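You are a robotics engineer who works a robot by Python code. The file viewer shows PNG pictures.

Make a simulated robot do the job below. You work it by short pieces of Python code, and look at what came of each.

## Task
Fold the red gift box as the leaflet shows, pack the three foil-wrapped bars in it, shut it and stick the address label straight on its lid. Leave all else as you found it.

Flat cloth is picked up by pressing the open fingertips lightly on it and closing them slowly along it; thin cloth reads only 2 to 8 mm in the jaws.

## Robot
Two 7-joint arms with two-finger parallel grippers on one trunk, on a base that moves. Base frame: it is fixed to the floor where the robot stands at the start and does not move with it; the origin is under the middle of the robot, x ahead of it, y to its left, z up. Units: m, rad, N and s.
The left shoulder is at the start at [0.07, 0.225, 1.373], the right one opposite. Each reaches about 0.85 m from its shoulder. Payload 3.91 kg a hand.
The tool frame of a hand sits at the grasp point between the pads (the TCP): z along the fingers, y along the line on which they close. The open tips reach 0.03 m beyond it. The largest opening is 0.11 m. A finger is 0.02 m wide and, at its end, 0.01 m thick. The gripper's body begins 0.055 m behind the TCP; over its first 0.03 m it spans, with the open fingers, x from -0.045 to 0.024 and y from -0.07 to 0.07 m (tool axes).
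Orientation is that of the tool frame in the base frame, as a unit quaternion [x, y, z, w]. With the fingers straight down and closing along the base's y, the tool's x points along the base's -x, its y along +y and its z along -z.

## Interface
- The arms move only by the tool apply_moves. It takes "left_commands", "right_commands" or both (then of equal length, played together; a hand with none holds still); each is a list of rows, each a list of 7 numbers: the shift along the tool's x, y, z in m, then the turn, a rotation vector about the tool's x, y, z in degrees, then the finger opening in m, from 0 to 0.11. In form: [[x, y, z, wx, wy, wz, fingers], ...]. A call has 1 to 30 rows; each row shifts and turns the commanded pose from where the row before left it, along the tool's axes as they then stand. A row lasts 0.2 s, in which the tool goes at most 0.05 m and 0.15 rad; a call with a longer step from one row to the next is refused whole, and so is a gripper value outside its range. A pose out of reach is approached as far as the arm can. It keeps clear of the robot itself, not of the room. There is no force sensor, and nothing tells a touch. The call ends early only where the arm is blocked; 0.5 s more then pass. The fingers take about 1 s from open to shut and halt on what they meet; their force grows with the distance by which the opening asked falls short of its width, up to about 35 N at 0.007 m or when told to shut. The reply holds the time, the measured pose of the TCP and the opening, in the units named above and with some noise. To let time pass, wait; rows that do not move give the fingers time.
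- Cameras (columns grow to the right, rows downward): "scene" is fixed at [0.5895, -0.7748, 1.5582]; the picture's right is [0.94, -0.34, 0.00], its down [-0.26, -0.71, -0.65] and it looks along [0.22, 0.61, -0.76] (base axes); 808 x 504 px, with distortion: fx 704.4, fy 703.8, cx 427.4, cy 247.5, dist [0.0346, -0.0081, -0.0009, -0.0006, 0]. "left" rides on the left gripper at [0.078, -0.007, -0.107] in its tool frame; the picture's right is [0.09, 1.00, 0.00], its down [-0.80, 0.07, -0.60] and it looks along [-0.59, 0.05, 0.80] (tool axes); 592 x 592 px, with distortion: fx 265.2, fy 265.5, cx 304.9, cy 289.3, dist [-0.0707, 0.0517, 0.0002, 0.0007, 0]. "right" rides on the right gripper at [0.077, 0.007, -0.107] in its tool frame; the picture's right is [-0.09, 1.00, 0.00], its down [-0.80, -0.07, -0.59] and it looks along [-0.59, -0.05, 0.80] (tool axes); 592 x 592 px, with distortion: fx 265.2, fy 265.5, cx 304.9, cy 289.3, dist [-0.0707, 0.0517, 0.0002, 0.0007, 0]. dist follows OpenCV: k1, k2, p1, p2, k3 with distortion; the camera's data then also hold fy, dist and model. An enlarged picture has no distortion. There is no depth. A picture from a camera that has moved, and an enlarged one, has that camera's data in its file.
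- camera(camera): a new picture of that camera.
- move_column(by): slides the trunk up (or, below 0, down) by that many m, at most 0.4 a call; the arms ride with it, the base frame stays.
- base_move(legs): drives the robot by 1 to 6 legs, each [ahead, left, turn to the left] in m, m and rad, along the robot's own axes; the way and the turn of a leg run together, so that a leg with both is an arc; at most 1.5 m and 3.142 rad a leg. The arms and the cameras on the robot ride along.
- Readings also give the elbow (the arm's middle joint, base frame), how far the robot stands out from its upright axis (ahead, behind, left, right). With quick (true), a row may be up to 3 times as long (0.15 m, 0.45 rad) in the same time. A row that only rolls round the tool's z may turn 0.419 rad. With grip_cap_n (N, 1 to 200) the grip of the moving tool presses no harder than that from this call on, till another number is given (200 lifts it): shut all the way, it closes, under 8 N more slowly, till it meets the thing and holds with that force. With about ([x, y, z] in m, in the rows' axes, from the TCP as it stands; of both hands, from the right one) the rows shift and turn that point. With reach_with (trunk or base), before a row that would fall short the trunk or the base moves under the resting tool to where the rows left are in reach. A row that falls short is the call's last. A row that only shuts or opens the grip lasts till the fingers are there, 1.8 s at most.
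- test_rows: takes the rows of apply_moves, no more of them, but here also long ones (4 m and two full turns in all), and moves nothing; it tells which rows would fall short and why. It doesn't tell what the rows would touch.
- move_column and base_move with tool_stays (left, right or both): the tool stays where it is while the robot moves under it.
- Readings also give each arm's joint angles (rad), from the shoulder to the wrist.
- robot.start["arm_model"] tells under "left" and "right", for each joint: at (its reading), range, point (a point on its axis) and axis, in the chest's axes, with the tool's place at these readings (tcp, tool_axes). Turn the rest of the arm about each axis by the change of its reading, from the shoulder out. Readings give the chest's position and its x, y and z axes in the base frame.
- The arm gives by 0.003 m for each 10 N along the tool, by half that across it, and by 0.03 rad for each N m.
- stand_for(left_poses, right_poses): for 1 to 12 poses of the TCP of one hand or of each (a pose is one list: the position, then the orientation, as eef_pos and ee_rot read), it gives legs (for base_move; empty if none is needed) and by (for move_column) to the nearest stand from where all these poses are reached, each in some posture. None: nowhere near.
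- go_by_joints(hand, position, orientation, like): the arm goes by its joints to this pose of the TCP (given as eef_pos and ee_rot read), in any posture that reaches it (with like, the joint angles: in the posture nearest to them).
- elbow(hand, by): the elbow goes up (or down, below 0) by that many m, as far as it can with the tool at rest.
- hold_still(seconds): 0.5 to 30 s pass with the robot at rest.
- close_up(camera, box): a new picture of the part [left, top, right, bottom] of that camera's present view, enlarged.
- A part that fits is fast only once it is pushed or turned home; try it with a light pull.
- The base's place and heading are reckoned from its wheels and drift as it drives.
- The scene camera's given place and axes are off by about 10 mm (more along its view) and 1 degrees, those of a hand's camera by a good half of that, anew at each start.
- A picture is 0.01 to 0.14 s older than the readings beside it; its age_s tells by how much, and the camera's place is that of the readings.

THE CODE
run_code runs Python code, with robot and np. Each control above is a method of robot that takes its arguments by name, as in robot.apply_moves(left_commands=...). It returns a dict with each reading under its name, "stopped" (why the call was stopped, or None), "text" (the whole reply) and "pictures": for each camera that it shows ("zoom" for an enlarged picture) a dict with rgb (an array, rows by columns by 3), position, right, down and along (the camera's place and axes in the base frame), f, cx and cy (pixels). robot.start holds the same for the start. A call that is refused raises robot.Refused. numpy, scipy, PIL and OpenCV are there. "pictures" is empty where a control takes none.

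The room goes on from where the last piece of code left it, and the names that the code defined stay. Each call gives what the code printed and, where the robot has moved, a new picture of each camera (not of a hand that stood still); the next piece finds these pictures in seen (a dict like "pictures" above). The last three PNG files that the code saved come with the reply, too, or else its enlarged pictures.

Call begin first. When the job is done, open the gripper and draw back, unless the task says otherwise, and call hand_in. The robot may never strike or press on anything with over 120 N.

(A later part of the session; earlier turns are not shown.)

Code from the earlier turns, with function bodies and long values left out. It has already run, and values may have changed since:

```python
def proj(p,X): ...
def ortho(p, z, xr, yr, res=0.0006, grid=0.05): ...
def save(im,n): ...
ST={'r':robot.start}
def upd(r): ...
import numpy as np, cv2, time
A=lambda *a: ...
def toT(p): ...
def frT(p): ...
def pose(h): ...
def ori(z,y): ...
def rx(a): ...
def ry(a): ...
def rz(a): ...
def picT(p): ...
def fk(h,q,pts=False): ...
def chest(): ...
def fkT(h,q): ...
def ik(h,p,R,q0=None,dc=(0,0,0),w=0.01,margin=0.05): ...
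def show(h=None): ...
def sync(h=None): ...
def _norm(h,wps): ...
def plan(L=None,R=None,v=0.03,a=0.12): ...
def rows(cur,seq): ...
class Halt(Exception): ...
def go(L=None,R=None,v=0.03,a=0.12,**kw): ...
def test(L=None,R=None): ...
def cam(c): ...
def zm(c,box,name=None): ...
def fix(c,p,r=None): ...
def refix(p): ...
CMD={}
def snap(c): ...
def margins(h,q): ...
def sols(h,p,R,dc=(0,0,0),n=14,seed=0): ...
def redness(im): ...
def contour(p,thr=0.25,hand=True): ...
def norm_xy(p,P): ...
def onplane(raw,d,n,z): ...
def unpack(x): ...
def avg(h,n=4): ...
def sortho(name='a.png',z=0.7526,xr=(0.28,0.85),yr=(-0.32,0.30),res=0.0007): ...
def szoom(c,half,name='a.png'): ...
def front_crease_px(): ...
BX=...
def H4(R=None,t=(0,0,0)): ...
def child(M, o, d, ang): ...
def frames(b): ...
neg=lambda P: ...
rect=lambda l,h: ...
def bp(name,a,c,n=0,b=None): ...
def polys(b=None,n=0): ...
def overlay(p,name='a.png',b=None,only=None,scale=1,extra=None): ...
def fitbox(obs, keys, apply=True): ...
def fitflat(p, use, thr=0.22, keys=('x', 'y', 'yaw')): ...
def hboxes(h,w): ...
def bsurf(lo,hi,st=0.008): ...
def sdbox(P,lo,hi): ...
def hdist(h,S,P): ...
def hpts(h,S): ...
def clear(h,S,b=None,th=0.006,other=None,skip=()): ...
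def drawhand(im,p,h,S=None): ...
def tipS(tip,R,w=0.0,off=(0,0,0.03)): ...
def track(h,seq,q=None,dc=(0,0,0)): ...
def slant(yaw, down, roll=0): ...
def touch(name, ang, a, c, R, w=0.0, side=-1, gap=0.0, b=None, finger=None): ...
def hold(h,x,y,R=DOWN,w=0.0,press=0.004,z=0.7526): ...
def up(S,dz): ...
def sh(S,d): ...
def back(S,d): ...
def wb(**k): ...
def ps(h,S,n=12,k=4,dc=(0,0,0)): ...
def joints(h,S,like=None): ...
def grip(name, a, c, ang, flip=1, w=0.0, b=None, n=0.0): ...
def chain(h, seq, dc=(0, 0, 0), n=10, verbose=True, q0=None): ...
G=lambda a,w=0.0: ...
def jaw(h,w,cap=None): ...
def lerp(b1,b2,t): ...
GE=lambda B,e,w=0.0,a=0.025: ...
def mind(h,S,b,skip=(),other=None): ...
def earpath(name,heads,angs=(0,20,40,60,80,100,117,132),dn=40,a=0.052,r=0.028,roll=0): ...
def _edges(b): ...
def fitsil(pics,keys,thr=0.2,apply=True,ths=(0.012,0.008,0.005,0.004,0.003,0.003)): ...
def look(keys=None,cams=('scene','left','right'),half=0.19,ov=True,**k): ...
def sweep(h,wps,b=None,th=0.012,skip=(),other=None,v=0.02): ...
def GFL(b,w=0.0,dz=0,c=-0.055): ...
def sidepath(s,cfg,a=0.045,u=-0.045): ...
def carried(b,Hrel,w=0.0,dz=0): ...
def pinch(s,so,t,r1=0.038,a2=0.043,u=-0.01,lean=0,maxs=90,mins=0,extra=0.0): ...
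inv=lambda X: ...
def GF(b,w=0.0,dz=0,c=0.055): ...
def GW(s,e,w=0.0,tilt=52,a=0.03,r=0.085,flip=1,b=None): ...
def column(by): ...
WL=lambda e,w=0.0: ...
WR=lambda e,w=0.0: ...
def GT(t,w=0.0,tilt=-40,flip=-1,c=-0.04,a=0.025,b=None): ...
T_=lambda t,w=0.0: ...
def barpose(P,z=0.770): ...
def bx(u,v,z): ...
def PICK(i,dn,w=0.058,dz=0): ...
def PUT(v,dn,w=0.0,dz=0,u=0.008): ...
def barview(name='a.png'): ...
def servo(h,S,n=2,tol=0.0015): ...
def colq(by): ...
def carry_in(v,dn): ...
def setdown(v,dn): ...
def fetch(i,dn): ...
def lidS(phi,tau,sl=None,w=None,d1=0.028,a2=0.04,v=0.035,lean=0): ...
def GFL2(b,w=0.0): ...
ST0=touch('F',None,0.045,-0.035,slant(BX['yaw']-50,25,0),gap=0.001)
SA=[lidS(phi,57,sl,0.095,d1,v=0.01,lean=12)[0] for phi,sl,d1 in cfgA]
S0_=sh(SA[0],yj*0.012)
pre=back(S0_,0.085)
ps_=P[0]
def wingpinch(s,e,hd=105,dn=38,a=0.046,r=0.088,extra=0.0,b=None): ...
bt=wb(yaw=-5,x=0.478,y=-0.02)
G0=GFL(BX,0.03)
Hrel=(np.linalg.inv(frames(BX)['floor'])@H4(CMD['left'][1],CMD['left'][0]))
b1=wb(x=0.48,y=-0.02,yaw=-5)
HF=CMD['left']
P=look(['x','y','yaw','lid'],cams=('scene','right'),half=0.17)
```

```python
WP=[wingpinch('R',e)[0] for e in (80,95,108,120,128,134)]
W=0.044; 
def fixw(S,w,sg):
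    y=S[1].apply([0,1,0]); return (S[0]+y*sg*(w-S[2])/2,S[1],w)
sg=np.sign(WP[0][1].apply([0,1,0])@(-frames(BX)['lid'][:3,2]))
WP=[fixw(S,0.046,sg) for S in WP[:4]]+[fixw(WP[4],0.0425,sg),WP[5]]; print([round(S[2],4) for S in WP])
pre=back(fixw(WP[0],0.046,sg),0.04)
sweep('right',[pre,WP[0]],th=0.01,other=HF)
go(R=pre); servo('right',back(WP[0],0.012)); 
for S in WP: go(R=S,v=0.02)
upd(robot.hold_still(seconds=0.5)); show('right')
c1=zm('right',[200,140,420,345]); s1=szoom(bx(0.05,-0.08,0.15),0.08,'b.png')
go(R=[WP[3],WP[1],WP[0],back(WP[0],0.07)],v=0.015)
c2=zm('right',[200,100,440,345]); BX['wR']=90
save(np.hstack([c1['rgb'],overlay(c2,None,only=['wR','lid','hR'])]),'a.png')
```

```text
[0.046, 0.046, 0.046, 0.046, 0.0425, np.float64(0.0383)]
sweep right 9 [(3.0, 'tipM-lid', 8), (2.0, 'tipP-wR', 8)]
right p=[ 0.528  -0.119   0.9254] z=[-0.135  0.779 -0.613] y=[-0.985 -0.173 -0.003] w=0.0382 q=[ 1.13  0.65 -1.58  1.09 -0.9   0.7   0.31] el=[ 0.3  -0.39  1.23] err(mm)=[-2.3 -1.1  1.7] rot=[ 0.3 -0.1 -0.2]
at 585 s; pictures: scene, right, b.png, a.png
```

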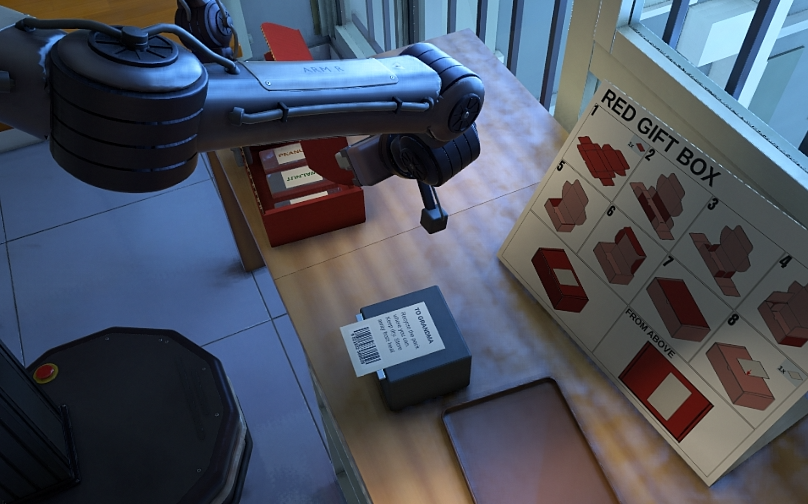

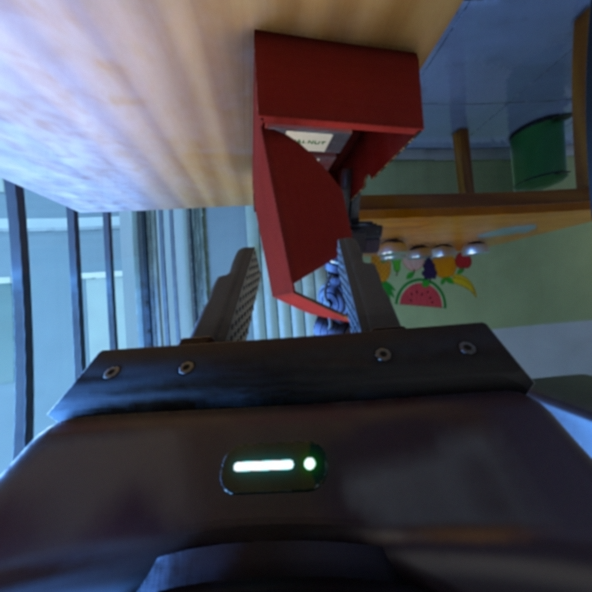

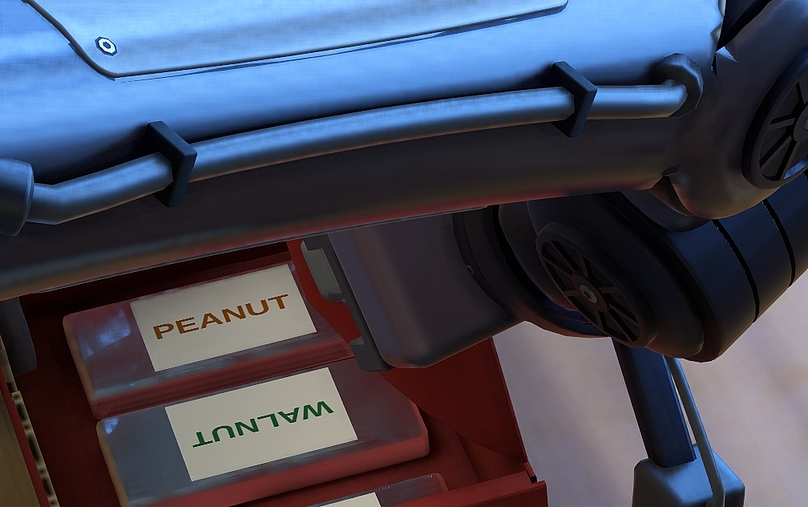

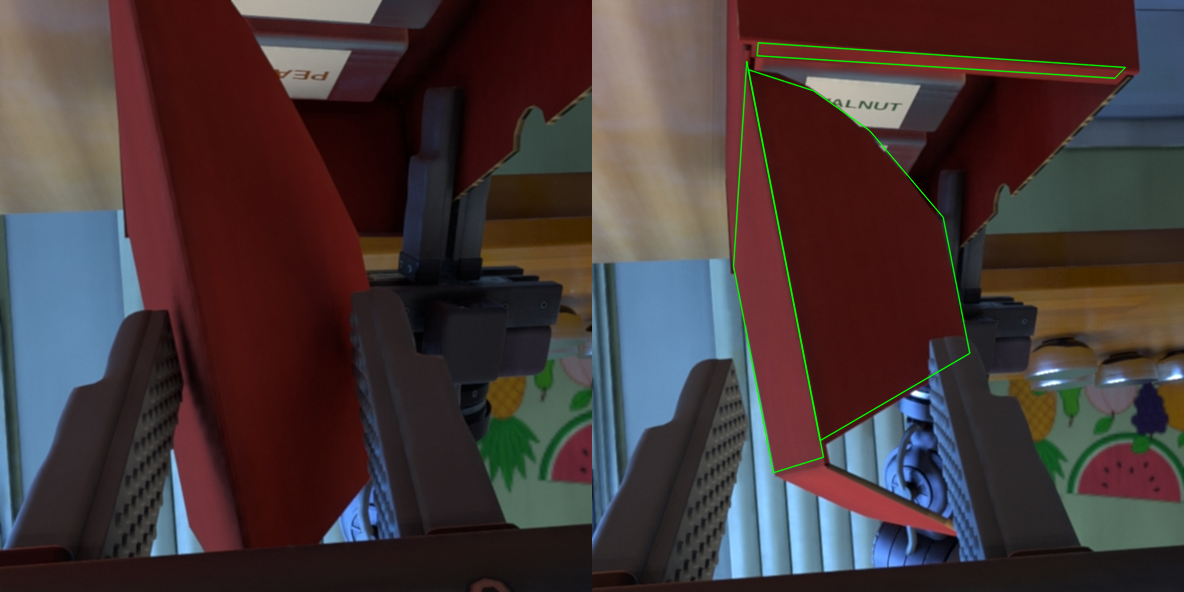

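```python
def wingview(s,h):
    g=1 if s=='R' else -1
    R=slant(BX['yaw'],50,0); C=bx(-0.15,-g*0.1045,0.20); off=A(0.078,0.007*g,-0.107)
    return (C-R.apply(off),R,0.09)
jaw('left',0.025)
go(L=[sh(CMD['left'],(-0.0,0,0.05)),sh(back(CMD['left'],0.06),(-0.05,0,0.04))],v=0.02)
SR=wingview('R','right'); SL=wingview('L','left'); print(clear('right',SR,th=0.02,other=SL),clear('left',SL,th=0.02))
SR=sh(SR,(-0.06,0,0)); SL=sh(SL,(-0.06,0,0)); print(clear('right',SR,th=0.02,other=SL),clear('left',SL,th=0.02))
mid=(A(0.43,-0.27,0.99),slant(45,45,0),0.09)
sweep('right',[mid,SR],th=0.02); sweep('left',[SL],th=0.02)
test(R=[mid,SR]); test(L=SL)
```

```text
[] []
[] []
sweep right 16 []
sweep left 11 []
every row is in reach
every row is in reach
at 588 s; pictures: scene, left
```

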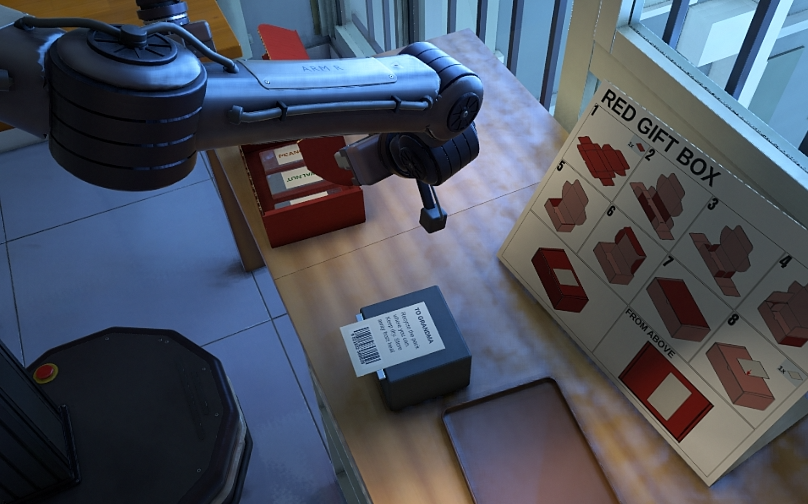

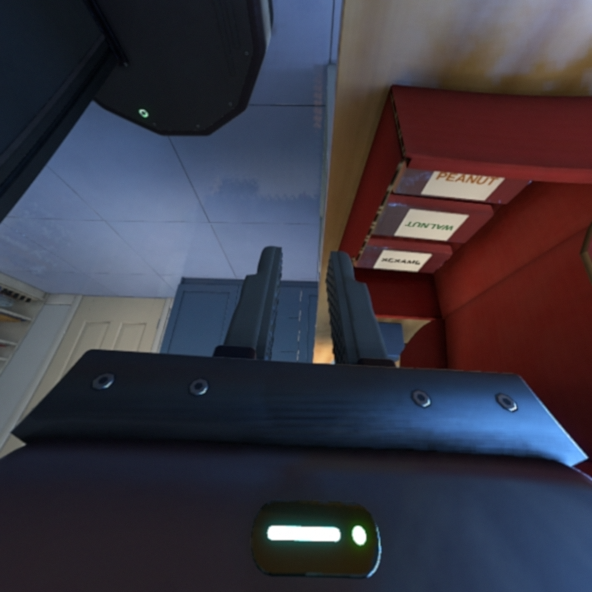

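```python
go(R=[mid,SR]); go(L=SL); servo('left',SL); servo('right',SR); show()
P=look(['x','y','yaw','lid'],ov=False)
def zat(c,X,half=55):
    p=cam(c); u,v=proj(p,X)[0]; return zm(c,[u-half,v-half,u+half,v+half])
zr=zat('right',bx(0.04,-0.1045,0.12),70); zl=zat('left',bx(0.04,0.1045,0.12),70)
save(np.hstack([zr['rgb'],zl['rgb']]),'a.png')
save(np.hstack([overlay(zr,None,only=['wR','lid','hR']),overlay(zl,None,only=['wL','lid','hL'])]),'b.png')
```

```text
left p=[0.412  0.0933 0.9213] z=[ 0.641 -0.052 -0.766] y=[0.084 0.996 0.003] w=0.0900 q=[ 0.76  0.86 -1.66  2.09  0.02 -1.18  1.54] el=[0.21 0.44 1.18] err(mm)=[-0.6 -1.8  1.8] rot=[ 0.2 -0.   0. ]
right p=[ 0.3957 -0.1281  0.918 ] z=[ 0.639 -0.049 -0.767] y=[0.086 0.996 0.008] w=0.0903 q=[ 0.62  0.88 -1.67  2.13  0.53 -1.27  1.21] el=[ 0.19 -0.44  1.17] err(mm)=[ 2.  -1.1 -1.5] rot=[ 0.5  0.1 -0.1]
{'x': 0.4825, 'y': -0.0177, 'yaw': -4.6, 'lid': 7.7} n [337, 208, 241] rms 1.13
at 600 s; pictures: scene, right, left, a.png, b.png
```

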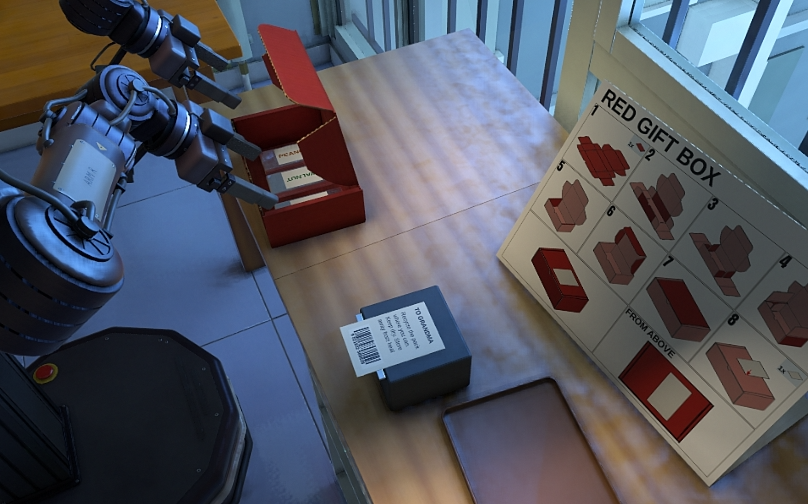

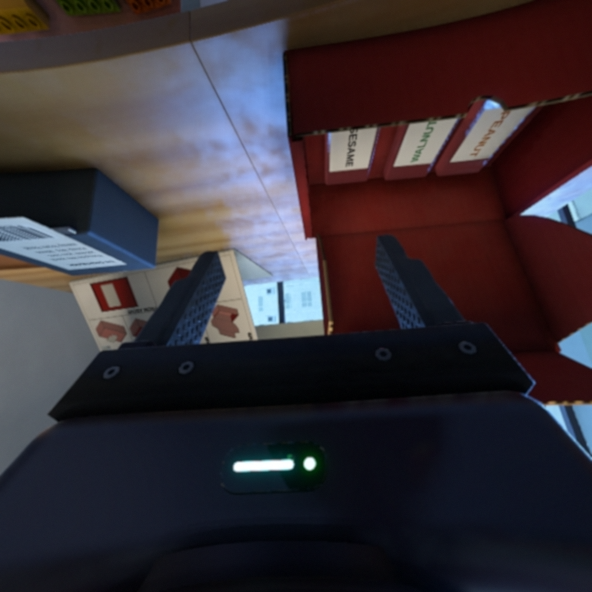

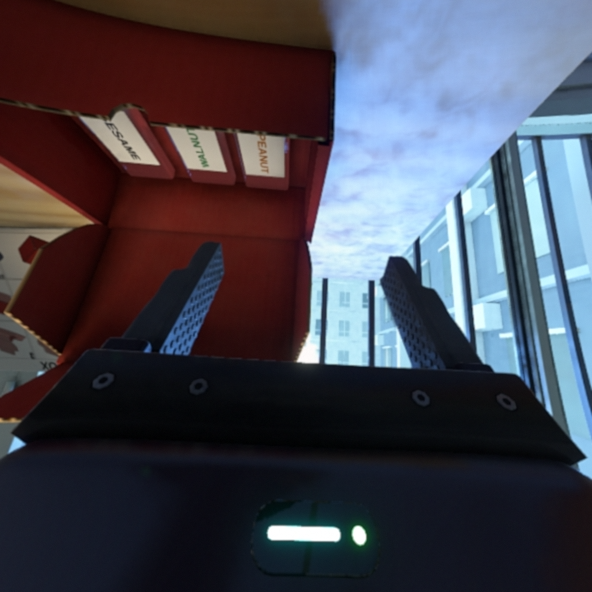

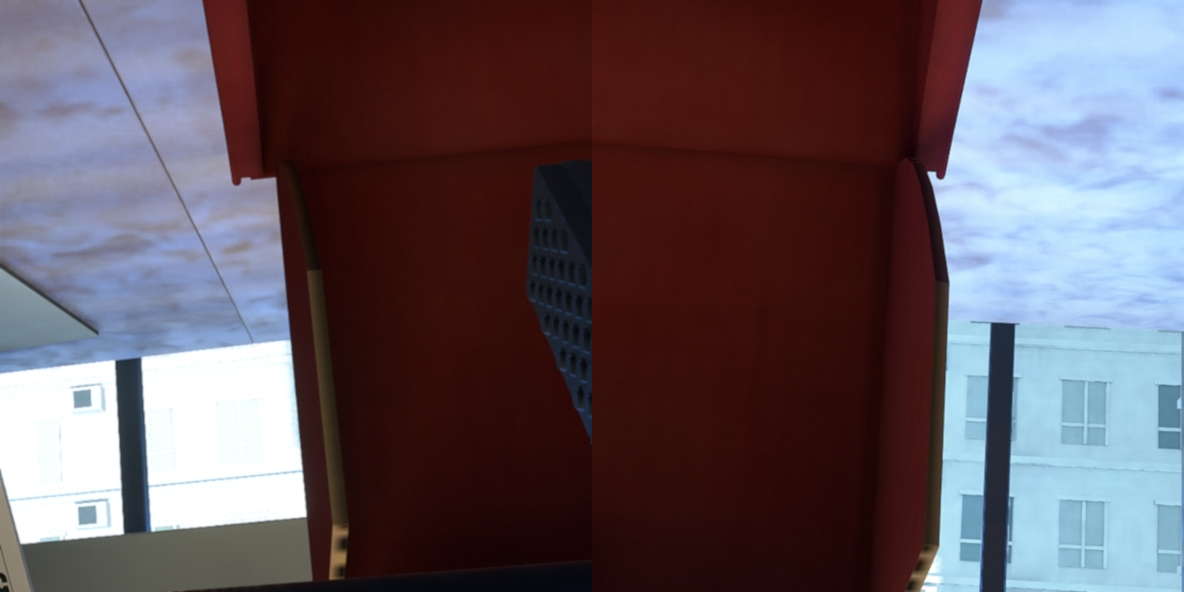

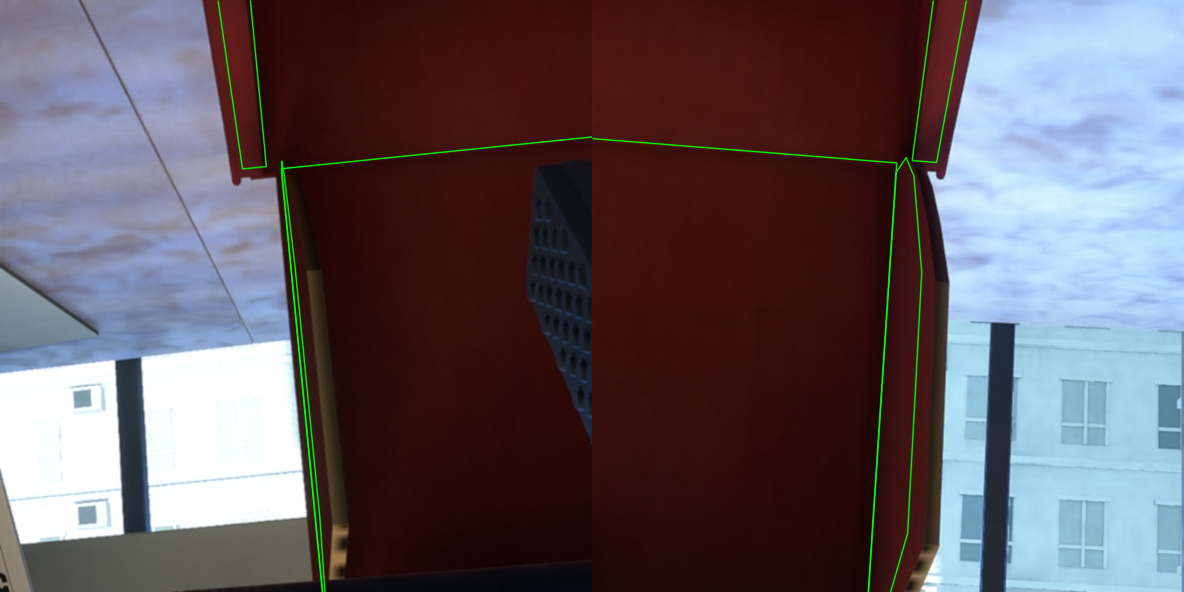

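```python
BX.update(wR=94,wL=83,tuck=55)
go(L=(A(0.38,0.24,0.94),slant(-50,45,-10),0.0))
G0=GF(BX,0.03,c=0.025); pre=sh(back(G0,0.075),(-0.0,0,0)); mid=sh(pre,(-0.05,-0.02,0.0))
m=sweep('right',[mid,pre,G0],th=0.01)
assert m>3
go(R=[mid,pre]); servo('right',back(G0,0.03)); go(R=G0,v=0.015); print(jaw('right',0.0,200))
Hrel=(np.linalg.inv(frames(BX)['floor'])@H4(CMD['right'][1],CMD['right'][0]))
b1=wb(x=0.492,y=-0.035,yaw=14)
go(R=[carried(lerp(BX,b1,t),Hrel) for t in (0.25,0.5,0.75,1)],v=0.008,a=0.05); BX.update(b1)
jaw('right',0.025); go(R=[back(CMD['right'],0.06),sh(back(CMD['right'],0.08),(-0.04,-0.06,0.03)),(A(0.42,-0.22,1.02),slant(25,60,-45),0.095)])
P=look(['x','y','yaw','lid'])
```

```text
sweep right 18 [(-0.0, 'body-wR', 13)]
Traceback (most recent call last):
  File "code102", line 5, in <module>
    assert m>3
           ^^^
AssertionError
at 602 s; pictures: scene, left
```

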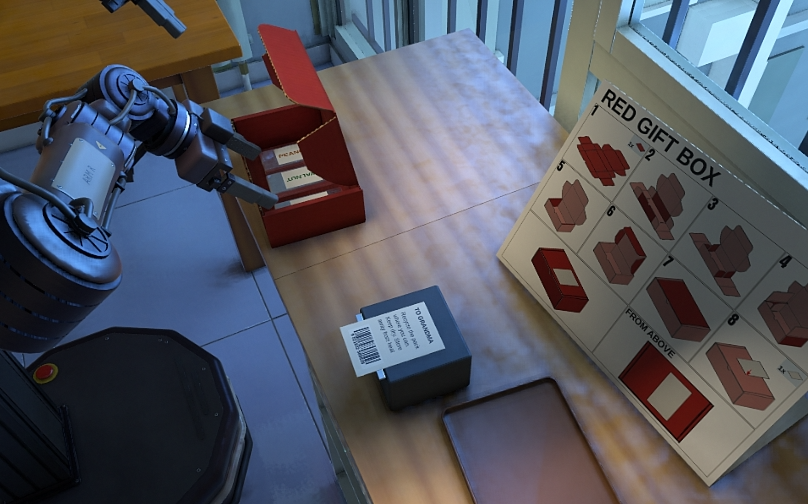

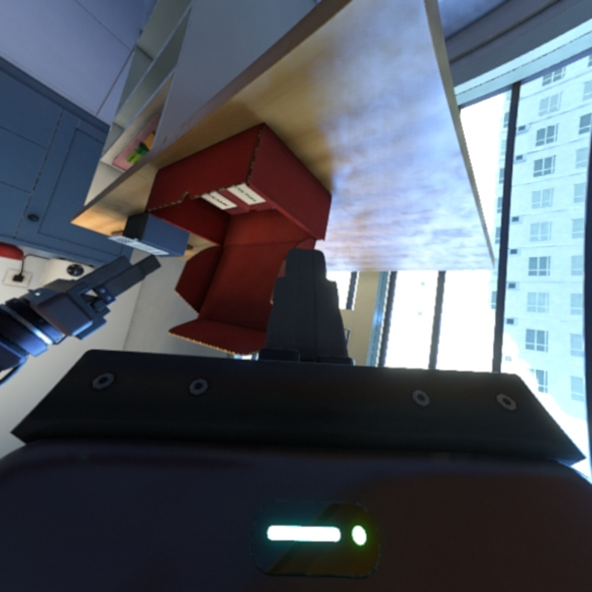

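```python
ax=frames(BX)['floor'][:3,:3]; U,V=ax[:,0],ax[:,1]
G0=grip('F',0.03,0.0,-22,-1,0.03); pre=up(G0,0.055); mid=sh(pre,-U*0.05)
m=sweep('right',[mid,pre,G0],th=0.012)
assert m>3
go(R=[mid,pre]); servo('right',up(G0,0.03)); go(R=G0,v=0.015); print(jaw('right',0.0,200))
Hrel=(np.linalg.inv(frames(BX)['floor'])@H4(CMD['right'][1],CMD['right'][0]))
b1=wb(x=0.492,y=-0.035,yaw=14)
go(R=[carried(lerp(BX,b1,t),Hrel) for t in (0.25,0.5,0.75,1)],v=0.008,a=0.05); BX.update(b1)
ax=frames(BX)['floor'][:3,:3]; U,V=ax[:,0],ax[:,1]
jaw('right',0.025); c=CMD['right']; wp=[up(c,0.055),sh(up(c,0.07),-U*0.04-V*0.03),(A(0.42,-0.22,1.02),slant(25,60,-45),0.095)]
m=sweep('right',wp,th=0.012); assert m>3
go(R=wp)
P=look(['x','y','yaw','lid'])
```

```text
sweep right 17 [(10.0, 'tipM-F', 12), (9.0, 'body-tuck', 13)]
0.0028
sweep right 16 [(11.0, 'tipP-F', 0), (9.0, 'body-tuck', 2)]
{'x': 0.4918, 'y': -0.0332, 'yaw': 13.6, 'lid': 7.6} n [335, 297, 289] rms 1.05
at 617 s; pictures: scene, right, a.png
```

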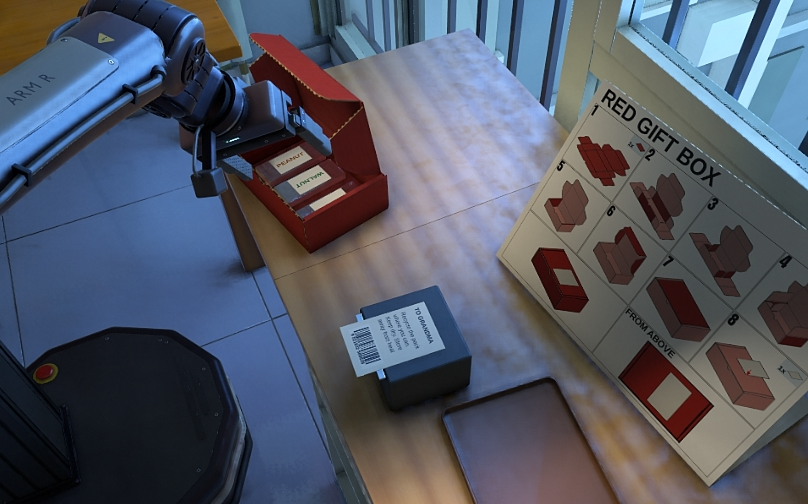

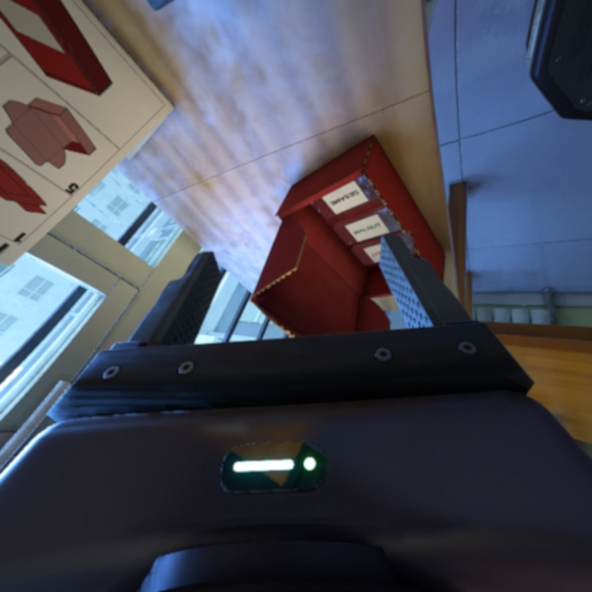

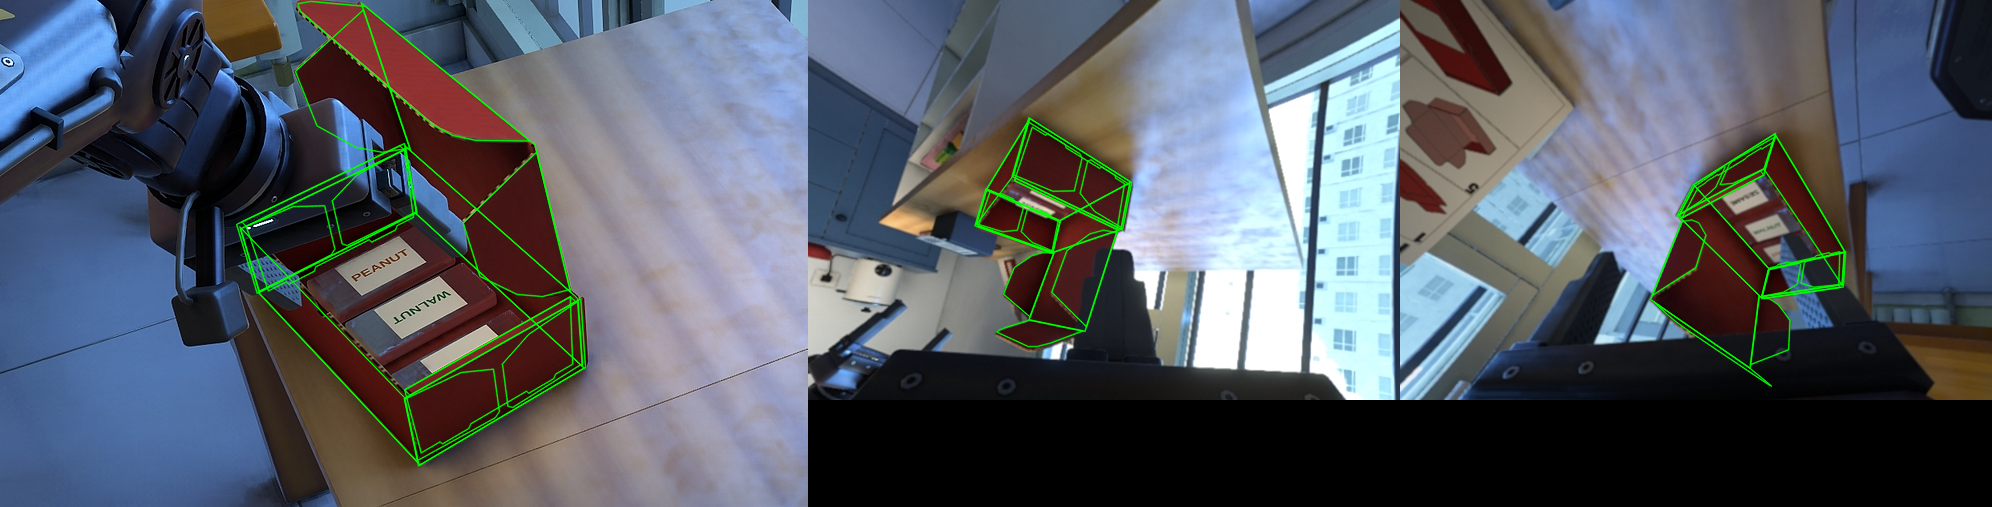

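```python
cfgA=[(83,72,0.02),(72,73,0.025),(64,74,0.026),(57,76,0.028),(50,78,0.028),(43,80,0.028)]
SA=[lidS(phi,55,sl,0.095,d1,v=0.02,lean=12)[0] for phi,sl,d1 in cfgA]
RW=slant(BX['yaw']-88,28,0)
def nud(phi,e,gap=0): return touch('wL',None,0.04,-0.095,RW,b=wb(lid=90-phi,wL=e),gap=gap)
NL=[nud(phi,93) for phi,_,_ in cfgA]
for (phi,_,_),a,b in zip(cfgA,NL,SA): print(phi,clear('left',a,wb(lid=90-phi,wL=93),th=0.012,other=b))
yj=SA[0][1].apply([0,1,0]); yj*=np.sign(yj@U)
S0_=sh(SA[0],yj*0.012); pre=back(S0_,0.075)
m=sweep('right',[pre,S0_],th=0.012); assert m>3
go(R=pre); servo('right',back(S0_,0.03)); go(R=S0_,v=0.015)
go(R=SA[:2],v=0.008); BX['lid']=18
m=sweep('left',[back(nud(72,83),0.06),nud(72,83,0.008)],th=0.012,other=CMD['right']); assert m>3
go(L=back(nud(72,83),0.06)); servo('left',nud(72,83,0.008)); go(L=NL[1],v=0.006)
go(L=NL[2:4],R=SA[2:4],v=0.005); show()
BX.update(lid=33,wL=93)
P=look(None,cams=('scene','left'),half=0.14)
```

```text
83 ['tipP-wL 0']
72 ['tipP-wL 0']
64 ['tipP-wL 0']
57 ['tipP-wL 0']
50 ['tipM-wL 0']
43 ['tipP-wL 0']
sweep right 14 [(11.0, 'body-tuck', 13)]
sweep left 9 [(8.0, 'tipM-wL', 8)]
left p=[0.448  0.0958 0.8957] z=[ 0.239 -0.849 -0.472] y=[0.963 0.269 0.002] w=0.0000 q=[ 0.9   0.96 -1.75  1.63 -0.07  0.38  0.8 ] el=[0.21 0.46 1.22] err(mm)=[0.1 0.5 1.5] rot=[ 0.2 -0.1  0. ]
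right p=[ 0.4499 -0.0291  0.9378] z=[ 0.188  0.26  -0.947] y=[-0.943 -0.22  -0.248] w=0.0957 q=[ 1.09  0.57 -1.49  1.76 -1.1  -0.47  0.74] el=[ 0.31 -0.37  1.22] err(mm)=[ 1.7  0.5 -0.7] rot=[ 0.2 -0.3 -0.4]
at 632 s; pictures: scene, right, left, a.png
```

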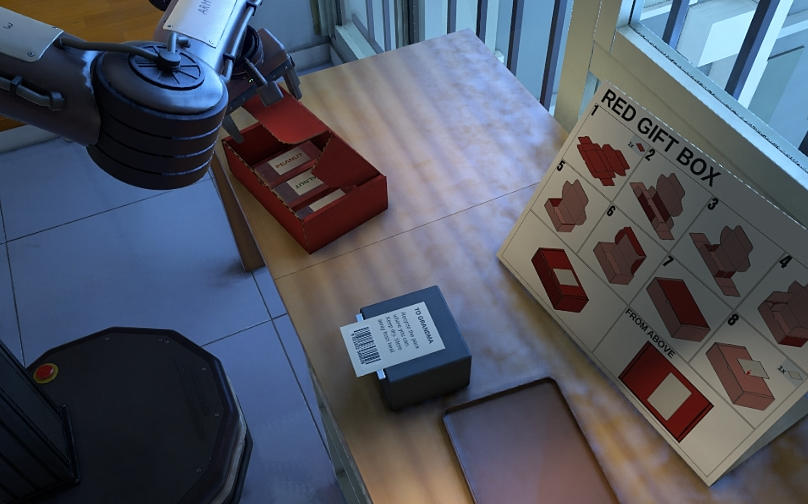

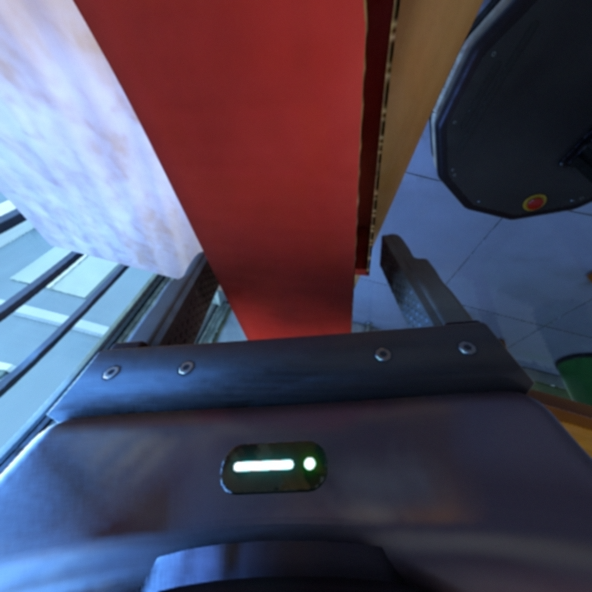

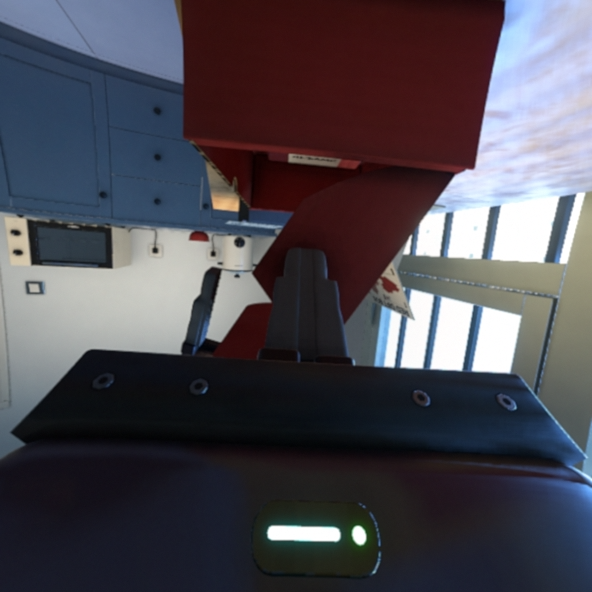

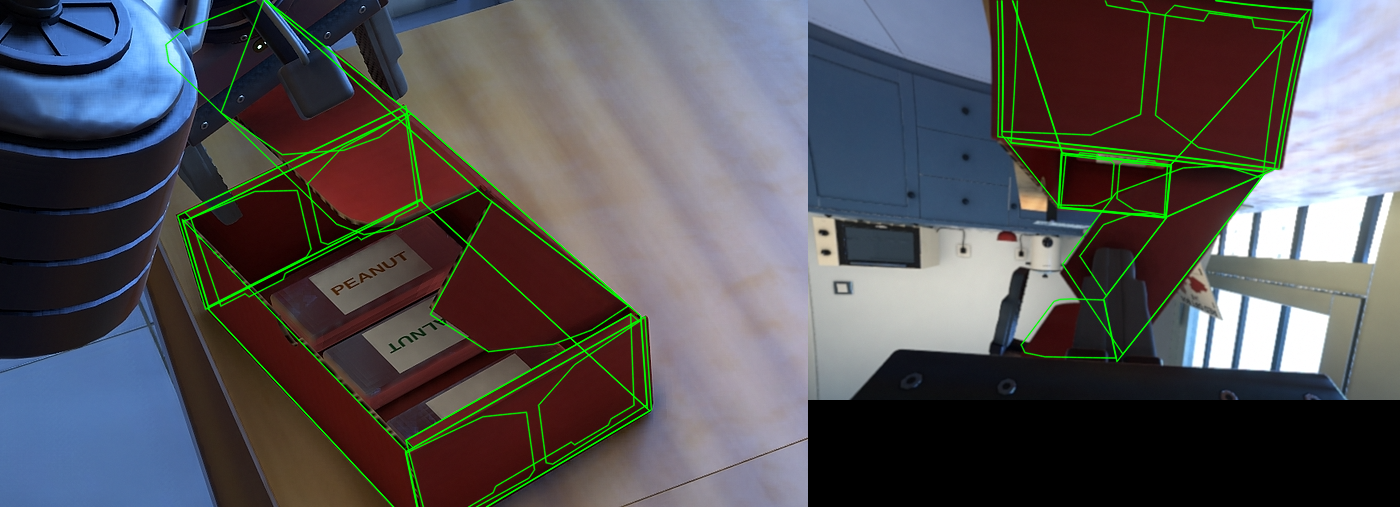

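```python
S38=lidS(38,55,82,0.09,0.028,v=0.02,lean=6)[0]
go(L=NL[4:]+[nud(39,92)],R=SA[4:]+[S38],v=0.005); show()
BX.update(lid=52,wL=89)
go(L=back(CMD['left'],0.06),v=0.015)
P=look(['x','y','yaw','lid','tuck'],cams=('scene','left'),half=0.14,ths=(0.006,0.005,0.004,0.003,0.003))
```

```text
left p=[0.435  0.0941 0.8654] z=[ 0.24  -0.849 -0.47 ] y=[0.963 0.27  0.003] w=0.0000 q=[ 0.86  0.92 -1.79  1.57  0.    0.39  0.78] el=[0.21 0.45 1.21] err(mm)=[0.5 1.4 0.4] rot=[ 0.1 -0.2  0.1]
right p=[ 0.4249 -0.0327  0.9189] z=[ 0.113  0.134 -0.985] y=[-0.962 -0.233 -0.142] w=0.0901 q=[ 1.1   0.48 -1.52  1.71 -1.26 -0.49  0.87] el=[ 0.31 -0.35  1.21] err(mm)=[ 0.1 -0.6  0.5] rot=[-0.  -0.2  0. ]
{'x': 0.4866, 'y': -0.0352, 'yaw': 12.9, 'lid': 49.6, 'tuck': 63.1} n [239, 190] rms 1.06
at 636 s; pictures: scene, right, left, a.png
```

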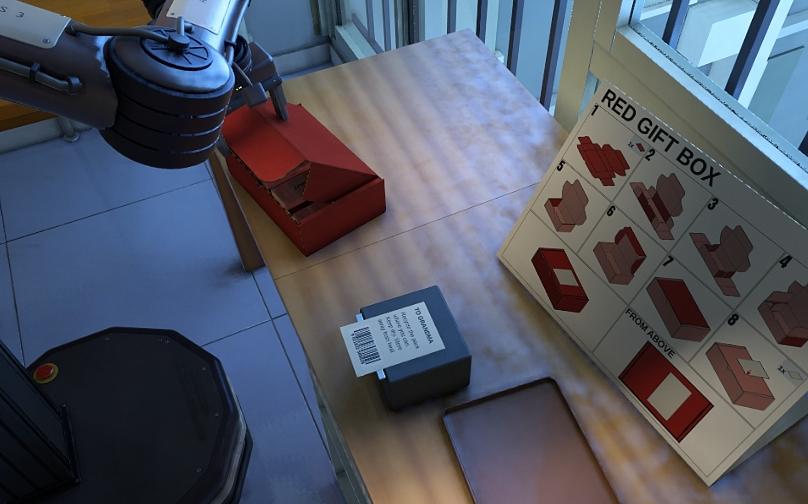

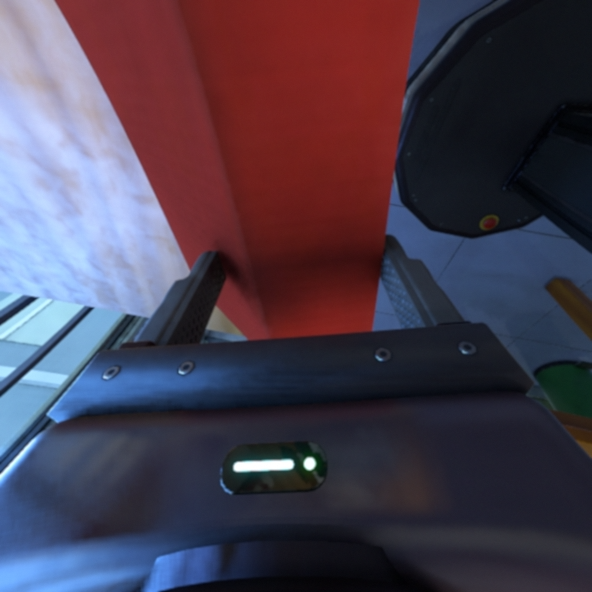

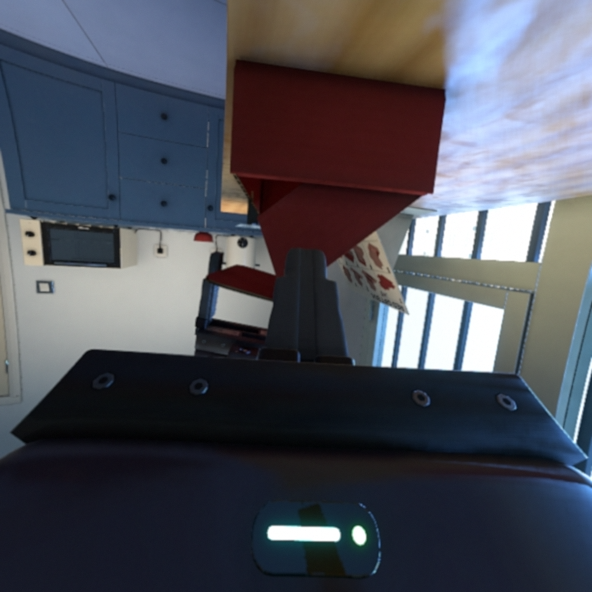

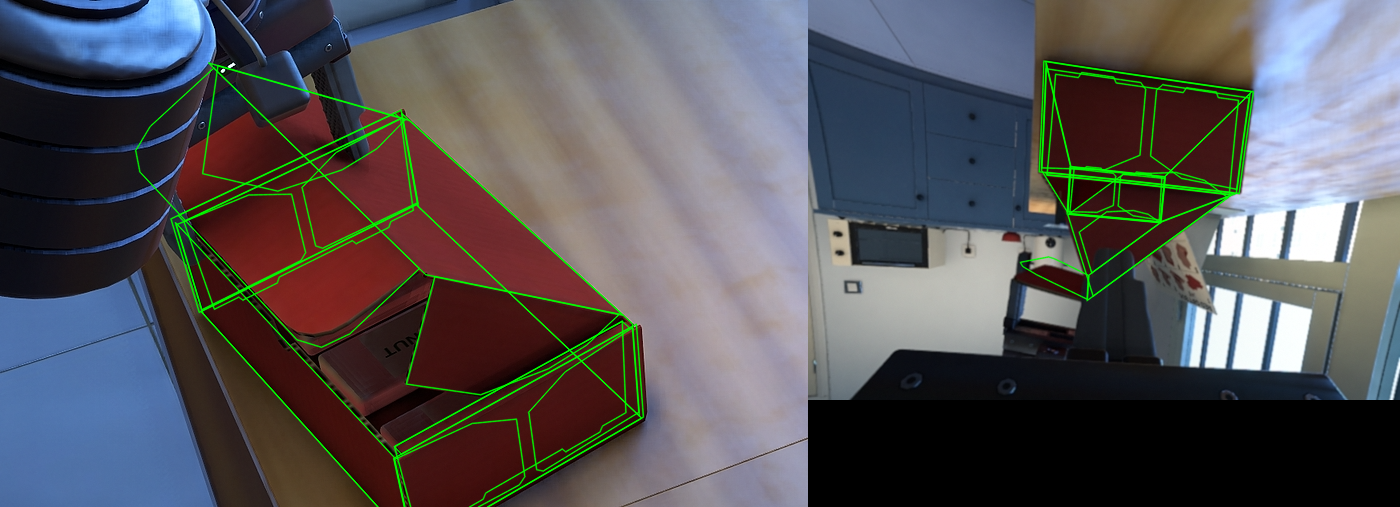

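```python
BX.update(tuck=55,lid=50)
ax=frames(BX)['floor'][:3,:3]; U,V=ax[:,0],ax[:,1]
RB_=slant(BX['yaw']-100,40,-90)
BS=touch('B',None,0.035,0.06,RB_,gap=0.0005)
wp=[sh(back(BS,0.11),U*0.01),sh(back(BS,0.0),U*0.012),BS]
m=sweep('left',wp,th=0.01,other=CMD['right'])
go(L=wp[0]); servo('left',wp[1]); go(L=BS,v=0.004); show('left')
S31=lidS(31,55,88,0.09,0.028,v=0.02,lean=0)[0]
print(clear('right',S31,wb(lid=59),th=0.01))
go(R=S31,v=0.005); show('right'); BX['lid']=59
P=look(['x','y','yaw','lid'],cams=('scene','left'),half=0.14,ths=(0.006,0.005,0.004,0.003,0.003))
SB=[lidS(phi,tau,v=0.02) for phi,tau in ((31,55),(31,74),(31,89),(30,103),(26,103),(21,101))]
for S,b,sl in SB: print(round(sl),round(S[2],4),np.round(S[0],3))
test(R=[S for S,b,sl in SB])
```

```text
sweep left 17 [(1.0, 'tipM-B', 16), (5.0, 'finM-lid', 16), (10.0, 'finP-sL', 16)]
left p=[0.5568 0.0645 0.8064] z=[ 0.042 -0.766 -0.642] y=[-0.033  0.641 -0.767] w=0.0000 q=[ 0.95  0.34 -1.64  0.69 -0.58  0.65  2.04] el=[0.3  0.31 1.17] err(mm)=[ 0.4 -1.1  0.8] rot=[-0.  -0.1  0.1]
['tipM-lid -0']
right p=[ 0.4158 -0.0318  0.9128] z=[ 0.044  0.014 -0.999] y=[-0.975 -0.219 -0.046] w=0.0913 q=[ 1.19  0.35 -1.64  1.62 -1.35 -0.4   1.01] el=[ 0.34 -0.31  1.23] err(mm)=[ 2.  -0.3  1.7] rot=[ 0.4 -0.6 -0.3]
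{'x': 0.4862, 'y': -0.0379, 'yaw': 12.8, 'lid': 55.8} n [272, 126] rms 0.94
88 0.0618 [ 0.427 -0.031  0.912]
77 0.0563 [ 0.425 -0.031  0.905]
67 0.051 [ 0.424 -0.032  0.9  ]
57 0.0453 [ 0.423 -0.032  0.893]
53 0.0453 [ 0.418 -0.033  0.884]
49 0.0462 [ 0.413 -0.034  0.872]
every row is in reach
at 646 s; pictures: scene, right, left, a.png
```

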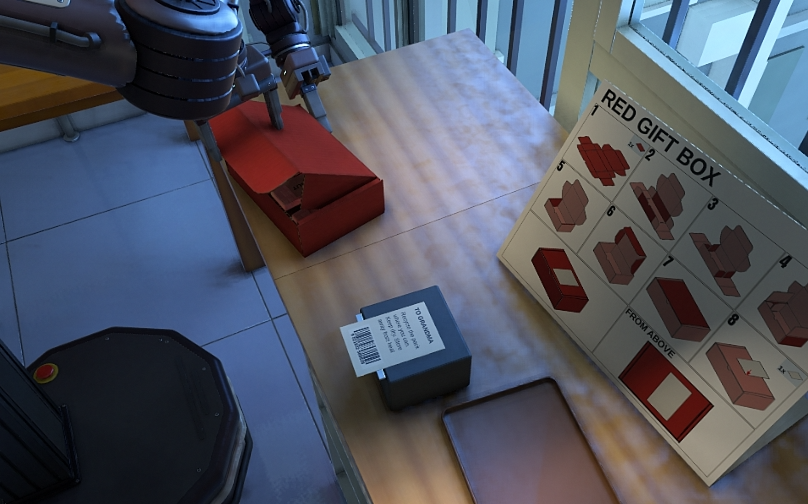

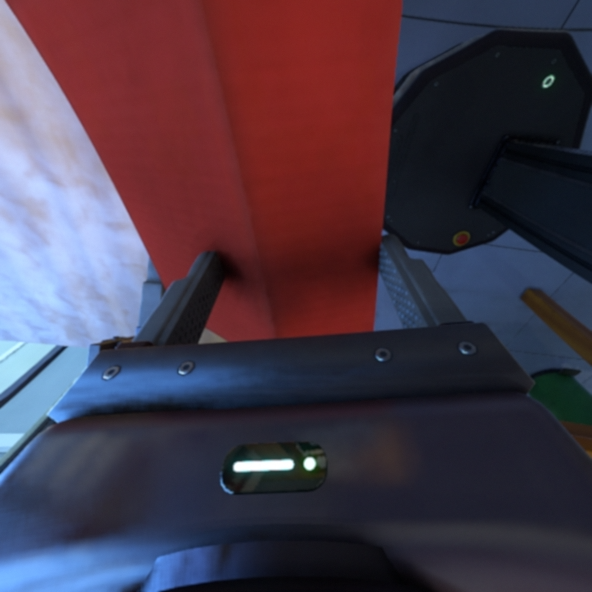

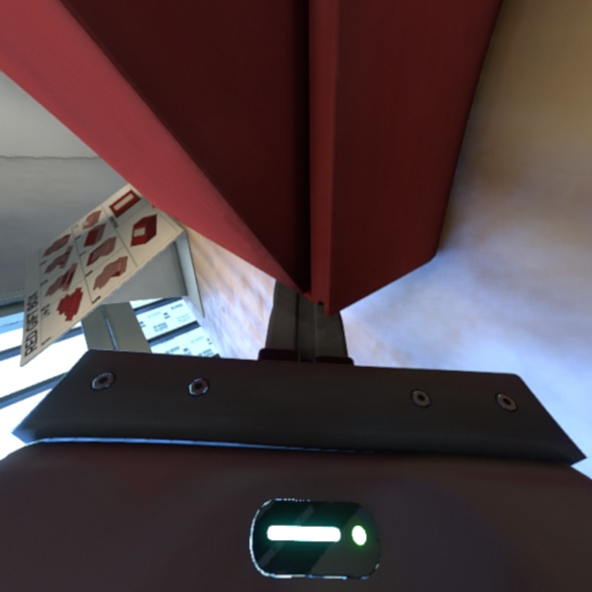

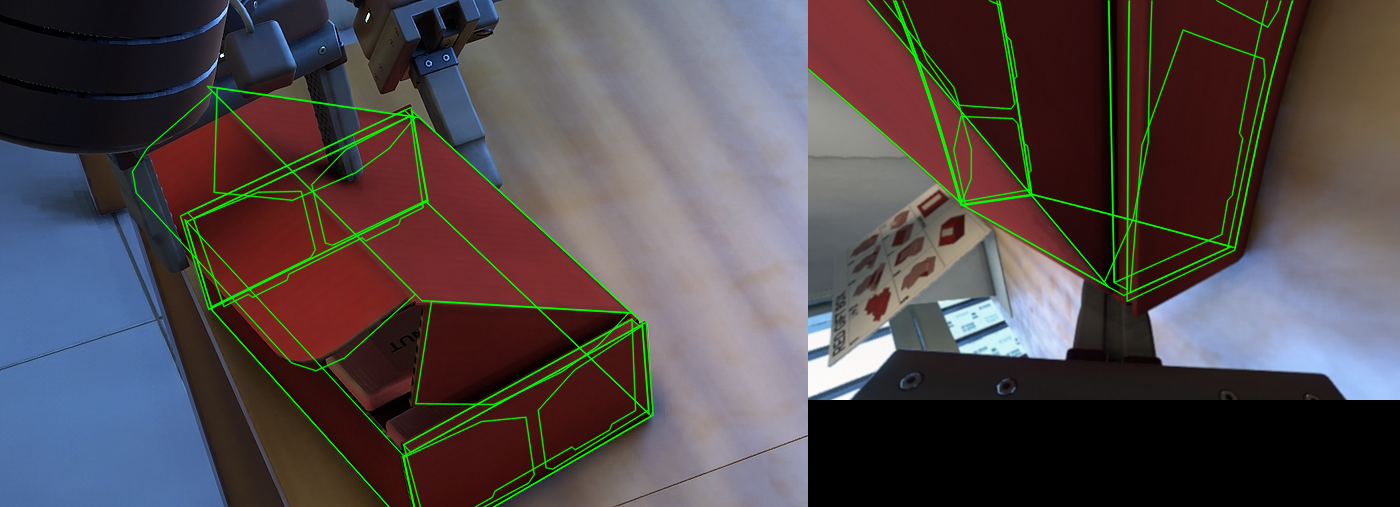

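```python
import inspect
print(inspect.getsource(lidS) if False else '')
show('left'); show('right')
print(BX)
import glob,os
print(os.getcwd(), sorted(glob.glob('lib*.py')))
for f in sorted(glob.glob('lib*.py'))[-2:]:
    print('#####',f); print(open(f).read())
```

```text
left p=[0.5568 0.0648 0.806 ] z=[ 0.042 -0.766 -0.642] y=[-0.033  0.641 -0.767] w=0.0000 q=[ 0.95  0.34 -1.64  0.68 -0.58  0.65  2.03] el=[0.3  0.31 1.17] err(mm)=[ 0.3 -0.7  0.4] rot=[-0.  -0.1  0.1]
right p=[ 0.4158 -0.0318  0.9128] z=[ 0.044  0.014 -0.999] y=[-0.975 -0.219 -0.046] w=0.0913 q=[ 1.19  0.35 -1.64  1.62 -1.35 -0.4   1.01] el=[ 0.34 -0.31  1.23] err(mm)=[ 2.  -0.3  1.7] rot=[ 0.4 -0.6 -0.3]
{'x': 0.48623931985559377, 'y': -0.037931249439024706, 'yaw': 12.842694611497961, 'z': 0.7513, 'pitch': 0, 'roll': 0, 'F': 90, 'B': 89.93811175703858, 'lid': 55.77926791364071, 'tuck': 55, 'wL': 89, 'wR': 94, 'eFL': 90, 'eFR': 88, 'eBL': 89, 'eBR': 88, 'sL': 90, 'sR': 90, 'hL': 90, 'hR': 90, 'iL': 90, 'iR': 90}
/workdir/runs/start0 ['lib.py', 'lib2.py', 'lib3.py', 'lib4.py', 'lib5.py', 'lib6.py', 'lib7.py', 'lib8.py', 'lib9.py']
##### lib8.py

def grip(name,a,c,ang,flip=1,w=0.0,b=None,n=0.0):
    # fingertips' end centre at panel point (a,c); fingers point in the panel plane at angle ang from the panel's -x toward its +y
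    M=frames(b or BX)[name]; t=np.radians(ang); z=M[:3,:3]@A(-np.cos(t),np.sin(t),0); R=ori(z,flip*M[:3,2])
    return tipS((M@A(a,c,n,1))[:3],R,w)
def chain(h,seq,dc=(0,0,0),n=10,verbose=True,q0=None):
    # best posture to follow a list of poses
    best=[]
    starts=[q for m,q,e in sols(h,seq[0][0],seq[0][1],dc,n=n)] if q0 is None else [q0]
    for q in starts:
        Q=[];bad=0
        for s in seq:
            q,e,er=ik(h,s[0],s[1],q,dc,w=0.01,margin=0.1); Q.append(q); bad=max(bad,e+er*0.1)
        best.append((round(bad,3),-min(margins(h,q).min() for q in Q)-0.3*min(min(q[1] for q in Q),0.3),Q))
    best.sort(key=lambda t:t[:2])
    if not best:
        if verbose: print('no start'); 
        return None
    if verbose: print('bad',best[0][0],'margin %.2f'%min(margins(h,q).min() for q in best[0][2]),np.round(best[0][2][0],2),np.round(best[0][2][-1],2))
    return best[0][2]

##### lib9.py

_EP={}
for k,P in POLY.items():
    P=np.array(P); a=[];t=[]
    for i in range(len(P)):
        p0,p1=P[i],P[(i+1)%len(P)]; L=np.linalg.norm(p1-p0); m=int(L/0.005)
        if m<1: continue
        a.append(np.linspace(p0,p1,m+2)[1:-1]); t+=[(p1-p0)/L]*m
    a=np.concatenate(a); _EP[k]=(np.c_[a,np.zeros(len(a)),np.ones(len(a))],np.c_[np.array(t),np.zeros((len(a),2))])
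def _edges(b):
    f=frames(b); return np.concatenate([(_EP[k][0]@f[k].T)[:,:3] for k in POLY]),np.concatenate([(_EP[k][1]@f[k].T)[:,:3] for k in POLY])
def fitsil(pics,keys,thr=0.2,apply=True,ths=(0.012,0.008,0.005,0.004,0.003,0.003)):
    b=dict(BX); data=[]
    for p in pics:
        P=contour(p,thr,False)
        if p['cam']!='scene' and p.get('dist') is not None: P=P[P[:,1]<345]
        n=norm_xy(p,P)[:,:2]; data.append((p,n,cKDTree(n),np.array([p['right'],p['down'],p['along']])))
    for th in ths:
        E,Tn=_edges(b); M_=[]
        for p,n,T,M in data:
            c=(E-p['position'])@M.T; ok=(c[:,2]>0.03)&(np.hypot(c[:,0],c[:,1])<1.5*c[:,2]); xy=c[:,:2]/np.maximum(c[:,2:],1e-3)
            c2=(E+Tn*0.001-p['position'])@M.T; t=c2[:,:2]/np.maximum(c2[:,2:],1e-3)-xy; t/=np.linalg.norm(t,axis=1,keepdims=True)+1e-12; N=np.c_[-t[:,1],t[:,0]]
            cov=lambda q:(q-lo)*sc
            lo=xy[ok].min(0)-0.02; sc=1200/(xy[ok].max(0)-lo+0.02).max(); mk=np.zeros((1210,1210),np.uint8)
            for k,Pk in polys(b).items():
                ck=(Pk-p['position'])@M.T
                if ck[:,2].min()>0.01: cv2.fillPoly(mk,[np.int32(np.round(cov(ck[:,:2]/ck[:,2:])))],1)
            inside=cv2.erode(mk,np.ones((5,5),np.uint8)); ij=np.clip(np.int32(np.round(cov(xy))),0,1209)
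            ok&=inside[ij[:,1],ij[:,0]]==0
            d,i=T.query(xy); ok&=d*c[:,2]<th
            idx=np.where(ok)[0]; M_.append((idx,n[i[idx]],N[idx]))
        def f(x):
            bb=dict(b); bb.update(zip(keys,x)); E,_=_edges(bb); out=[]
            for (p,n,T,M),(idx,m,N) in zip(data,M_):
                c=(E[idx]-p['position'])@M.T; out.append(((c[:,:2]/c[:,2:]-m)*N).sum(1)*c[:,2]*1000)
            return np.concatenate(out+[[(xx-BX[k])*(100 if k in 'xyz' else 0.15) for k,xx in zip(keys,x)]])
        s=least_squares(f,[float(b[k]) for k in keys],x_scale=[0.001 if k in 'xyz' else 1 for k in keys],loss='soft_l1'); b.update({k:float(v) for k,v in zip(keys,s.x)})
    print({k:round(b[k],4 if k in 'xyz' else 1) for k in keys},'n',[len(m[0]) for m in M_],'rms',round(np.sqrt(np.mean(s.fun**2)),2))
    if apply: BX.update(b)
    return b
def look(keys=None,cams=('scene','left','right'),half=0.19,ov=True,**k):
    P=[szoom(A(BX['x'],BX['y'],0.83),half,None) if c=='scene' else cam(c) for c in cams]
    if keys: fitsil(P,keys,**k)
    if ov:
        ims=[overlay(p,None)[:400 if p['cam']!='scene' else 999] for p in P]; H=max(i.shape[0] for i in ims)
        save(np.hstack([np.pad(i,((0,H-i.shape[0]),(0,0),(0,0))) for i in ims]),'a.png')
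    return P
at 646 s; pictures: none, as the robot has not moved
```

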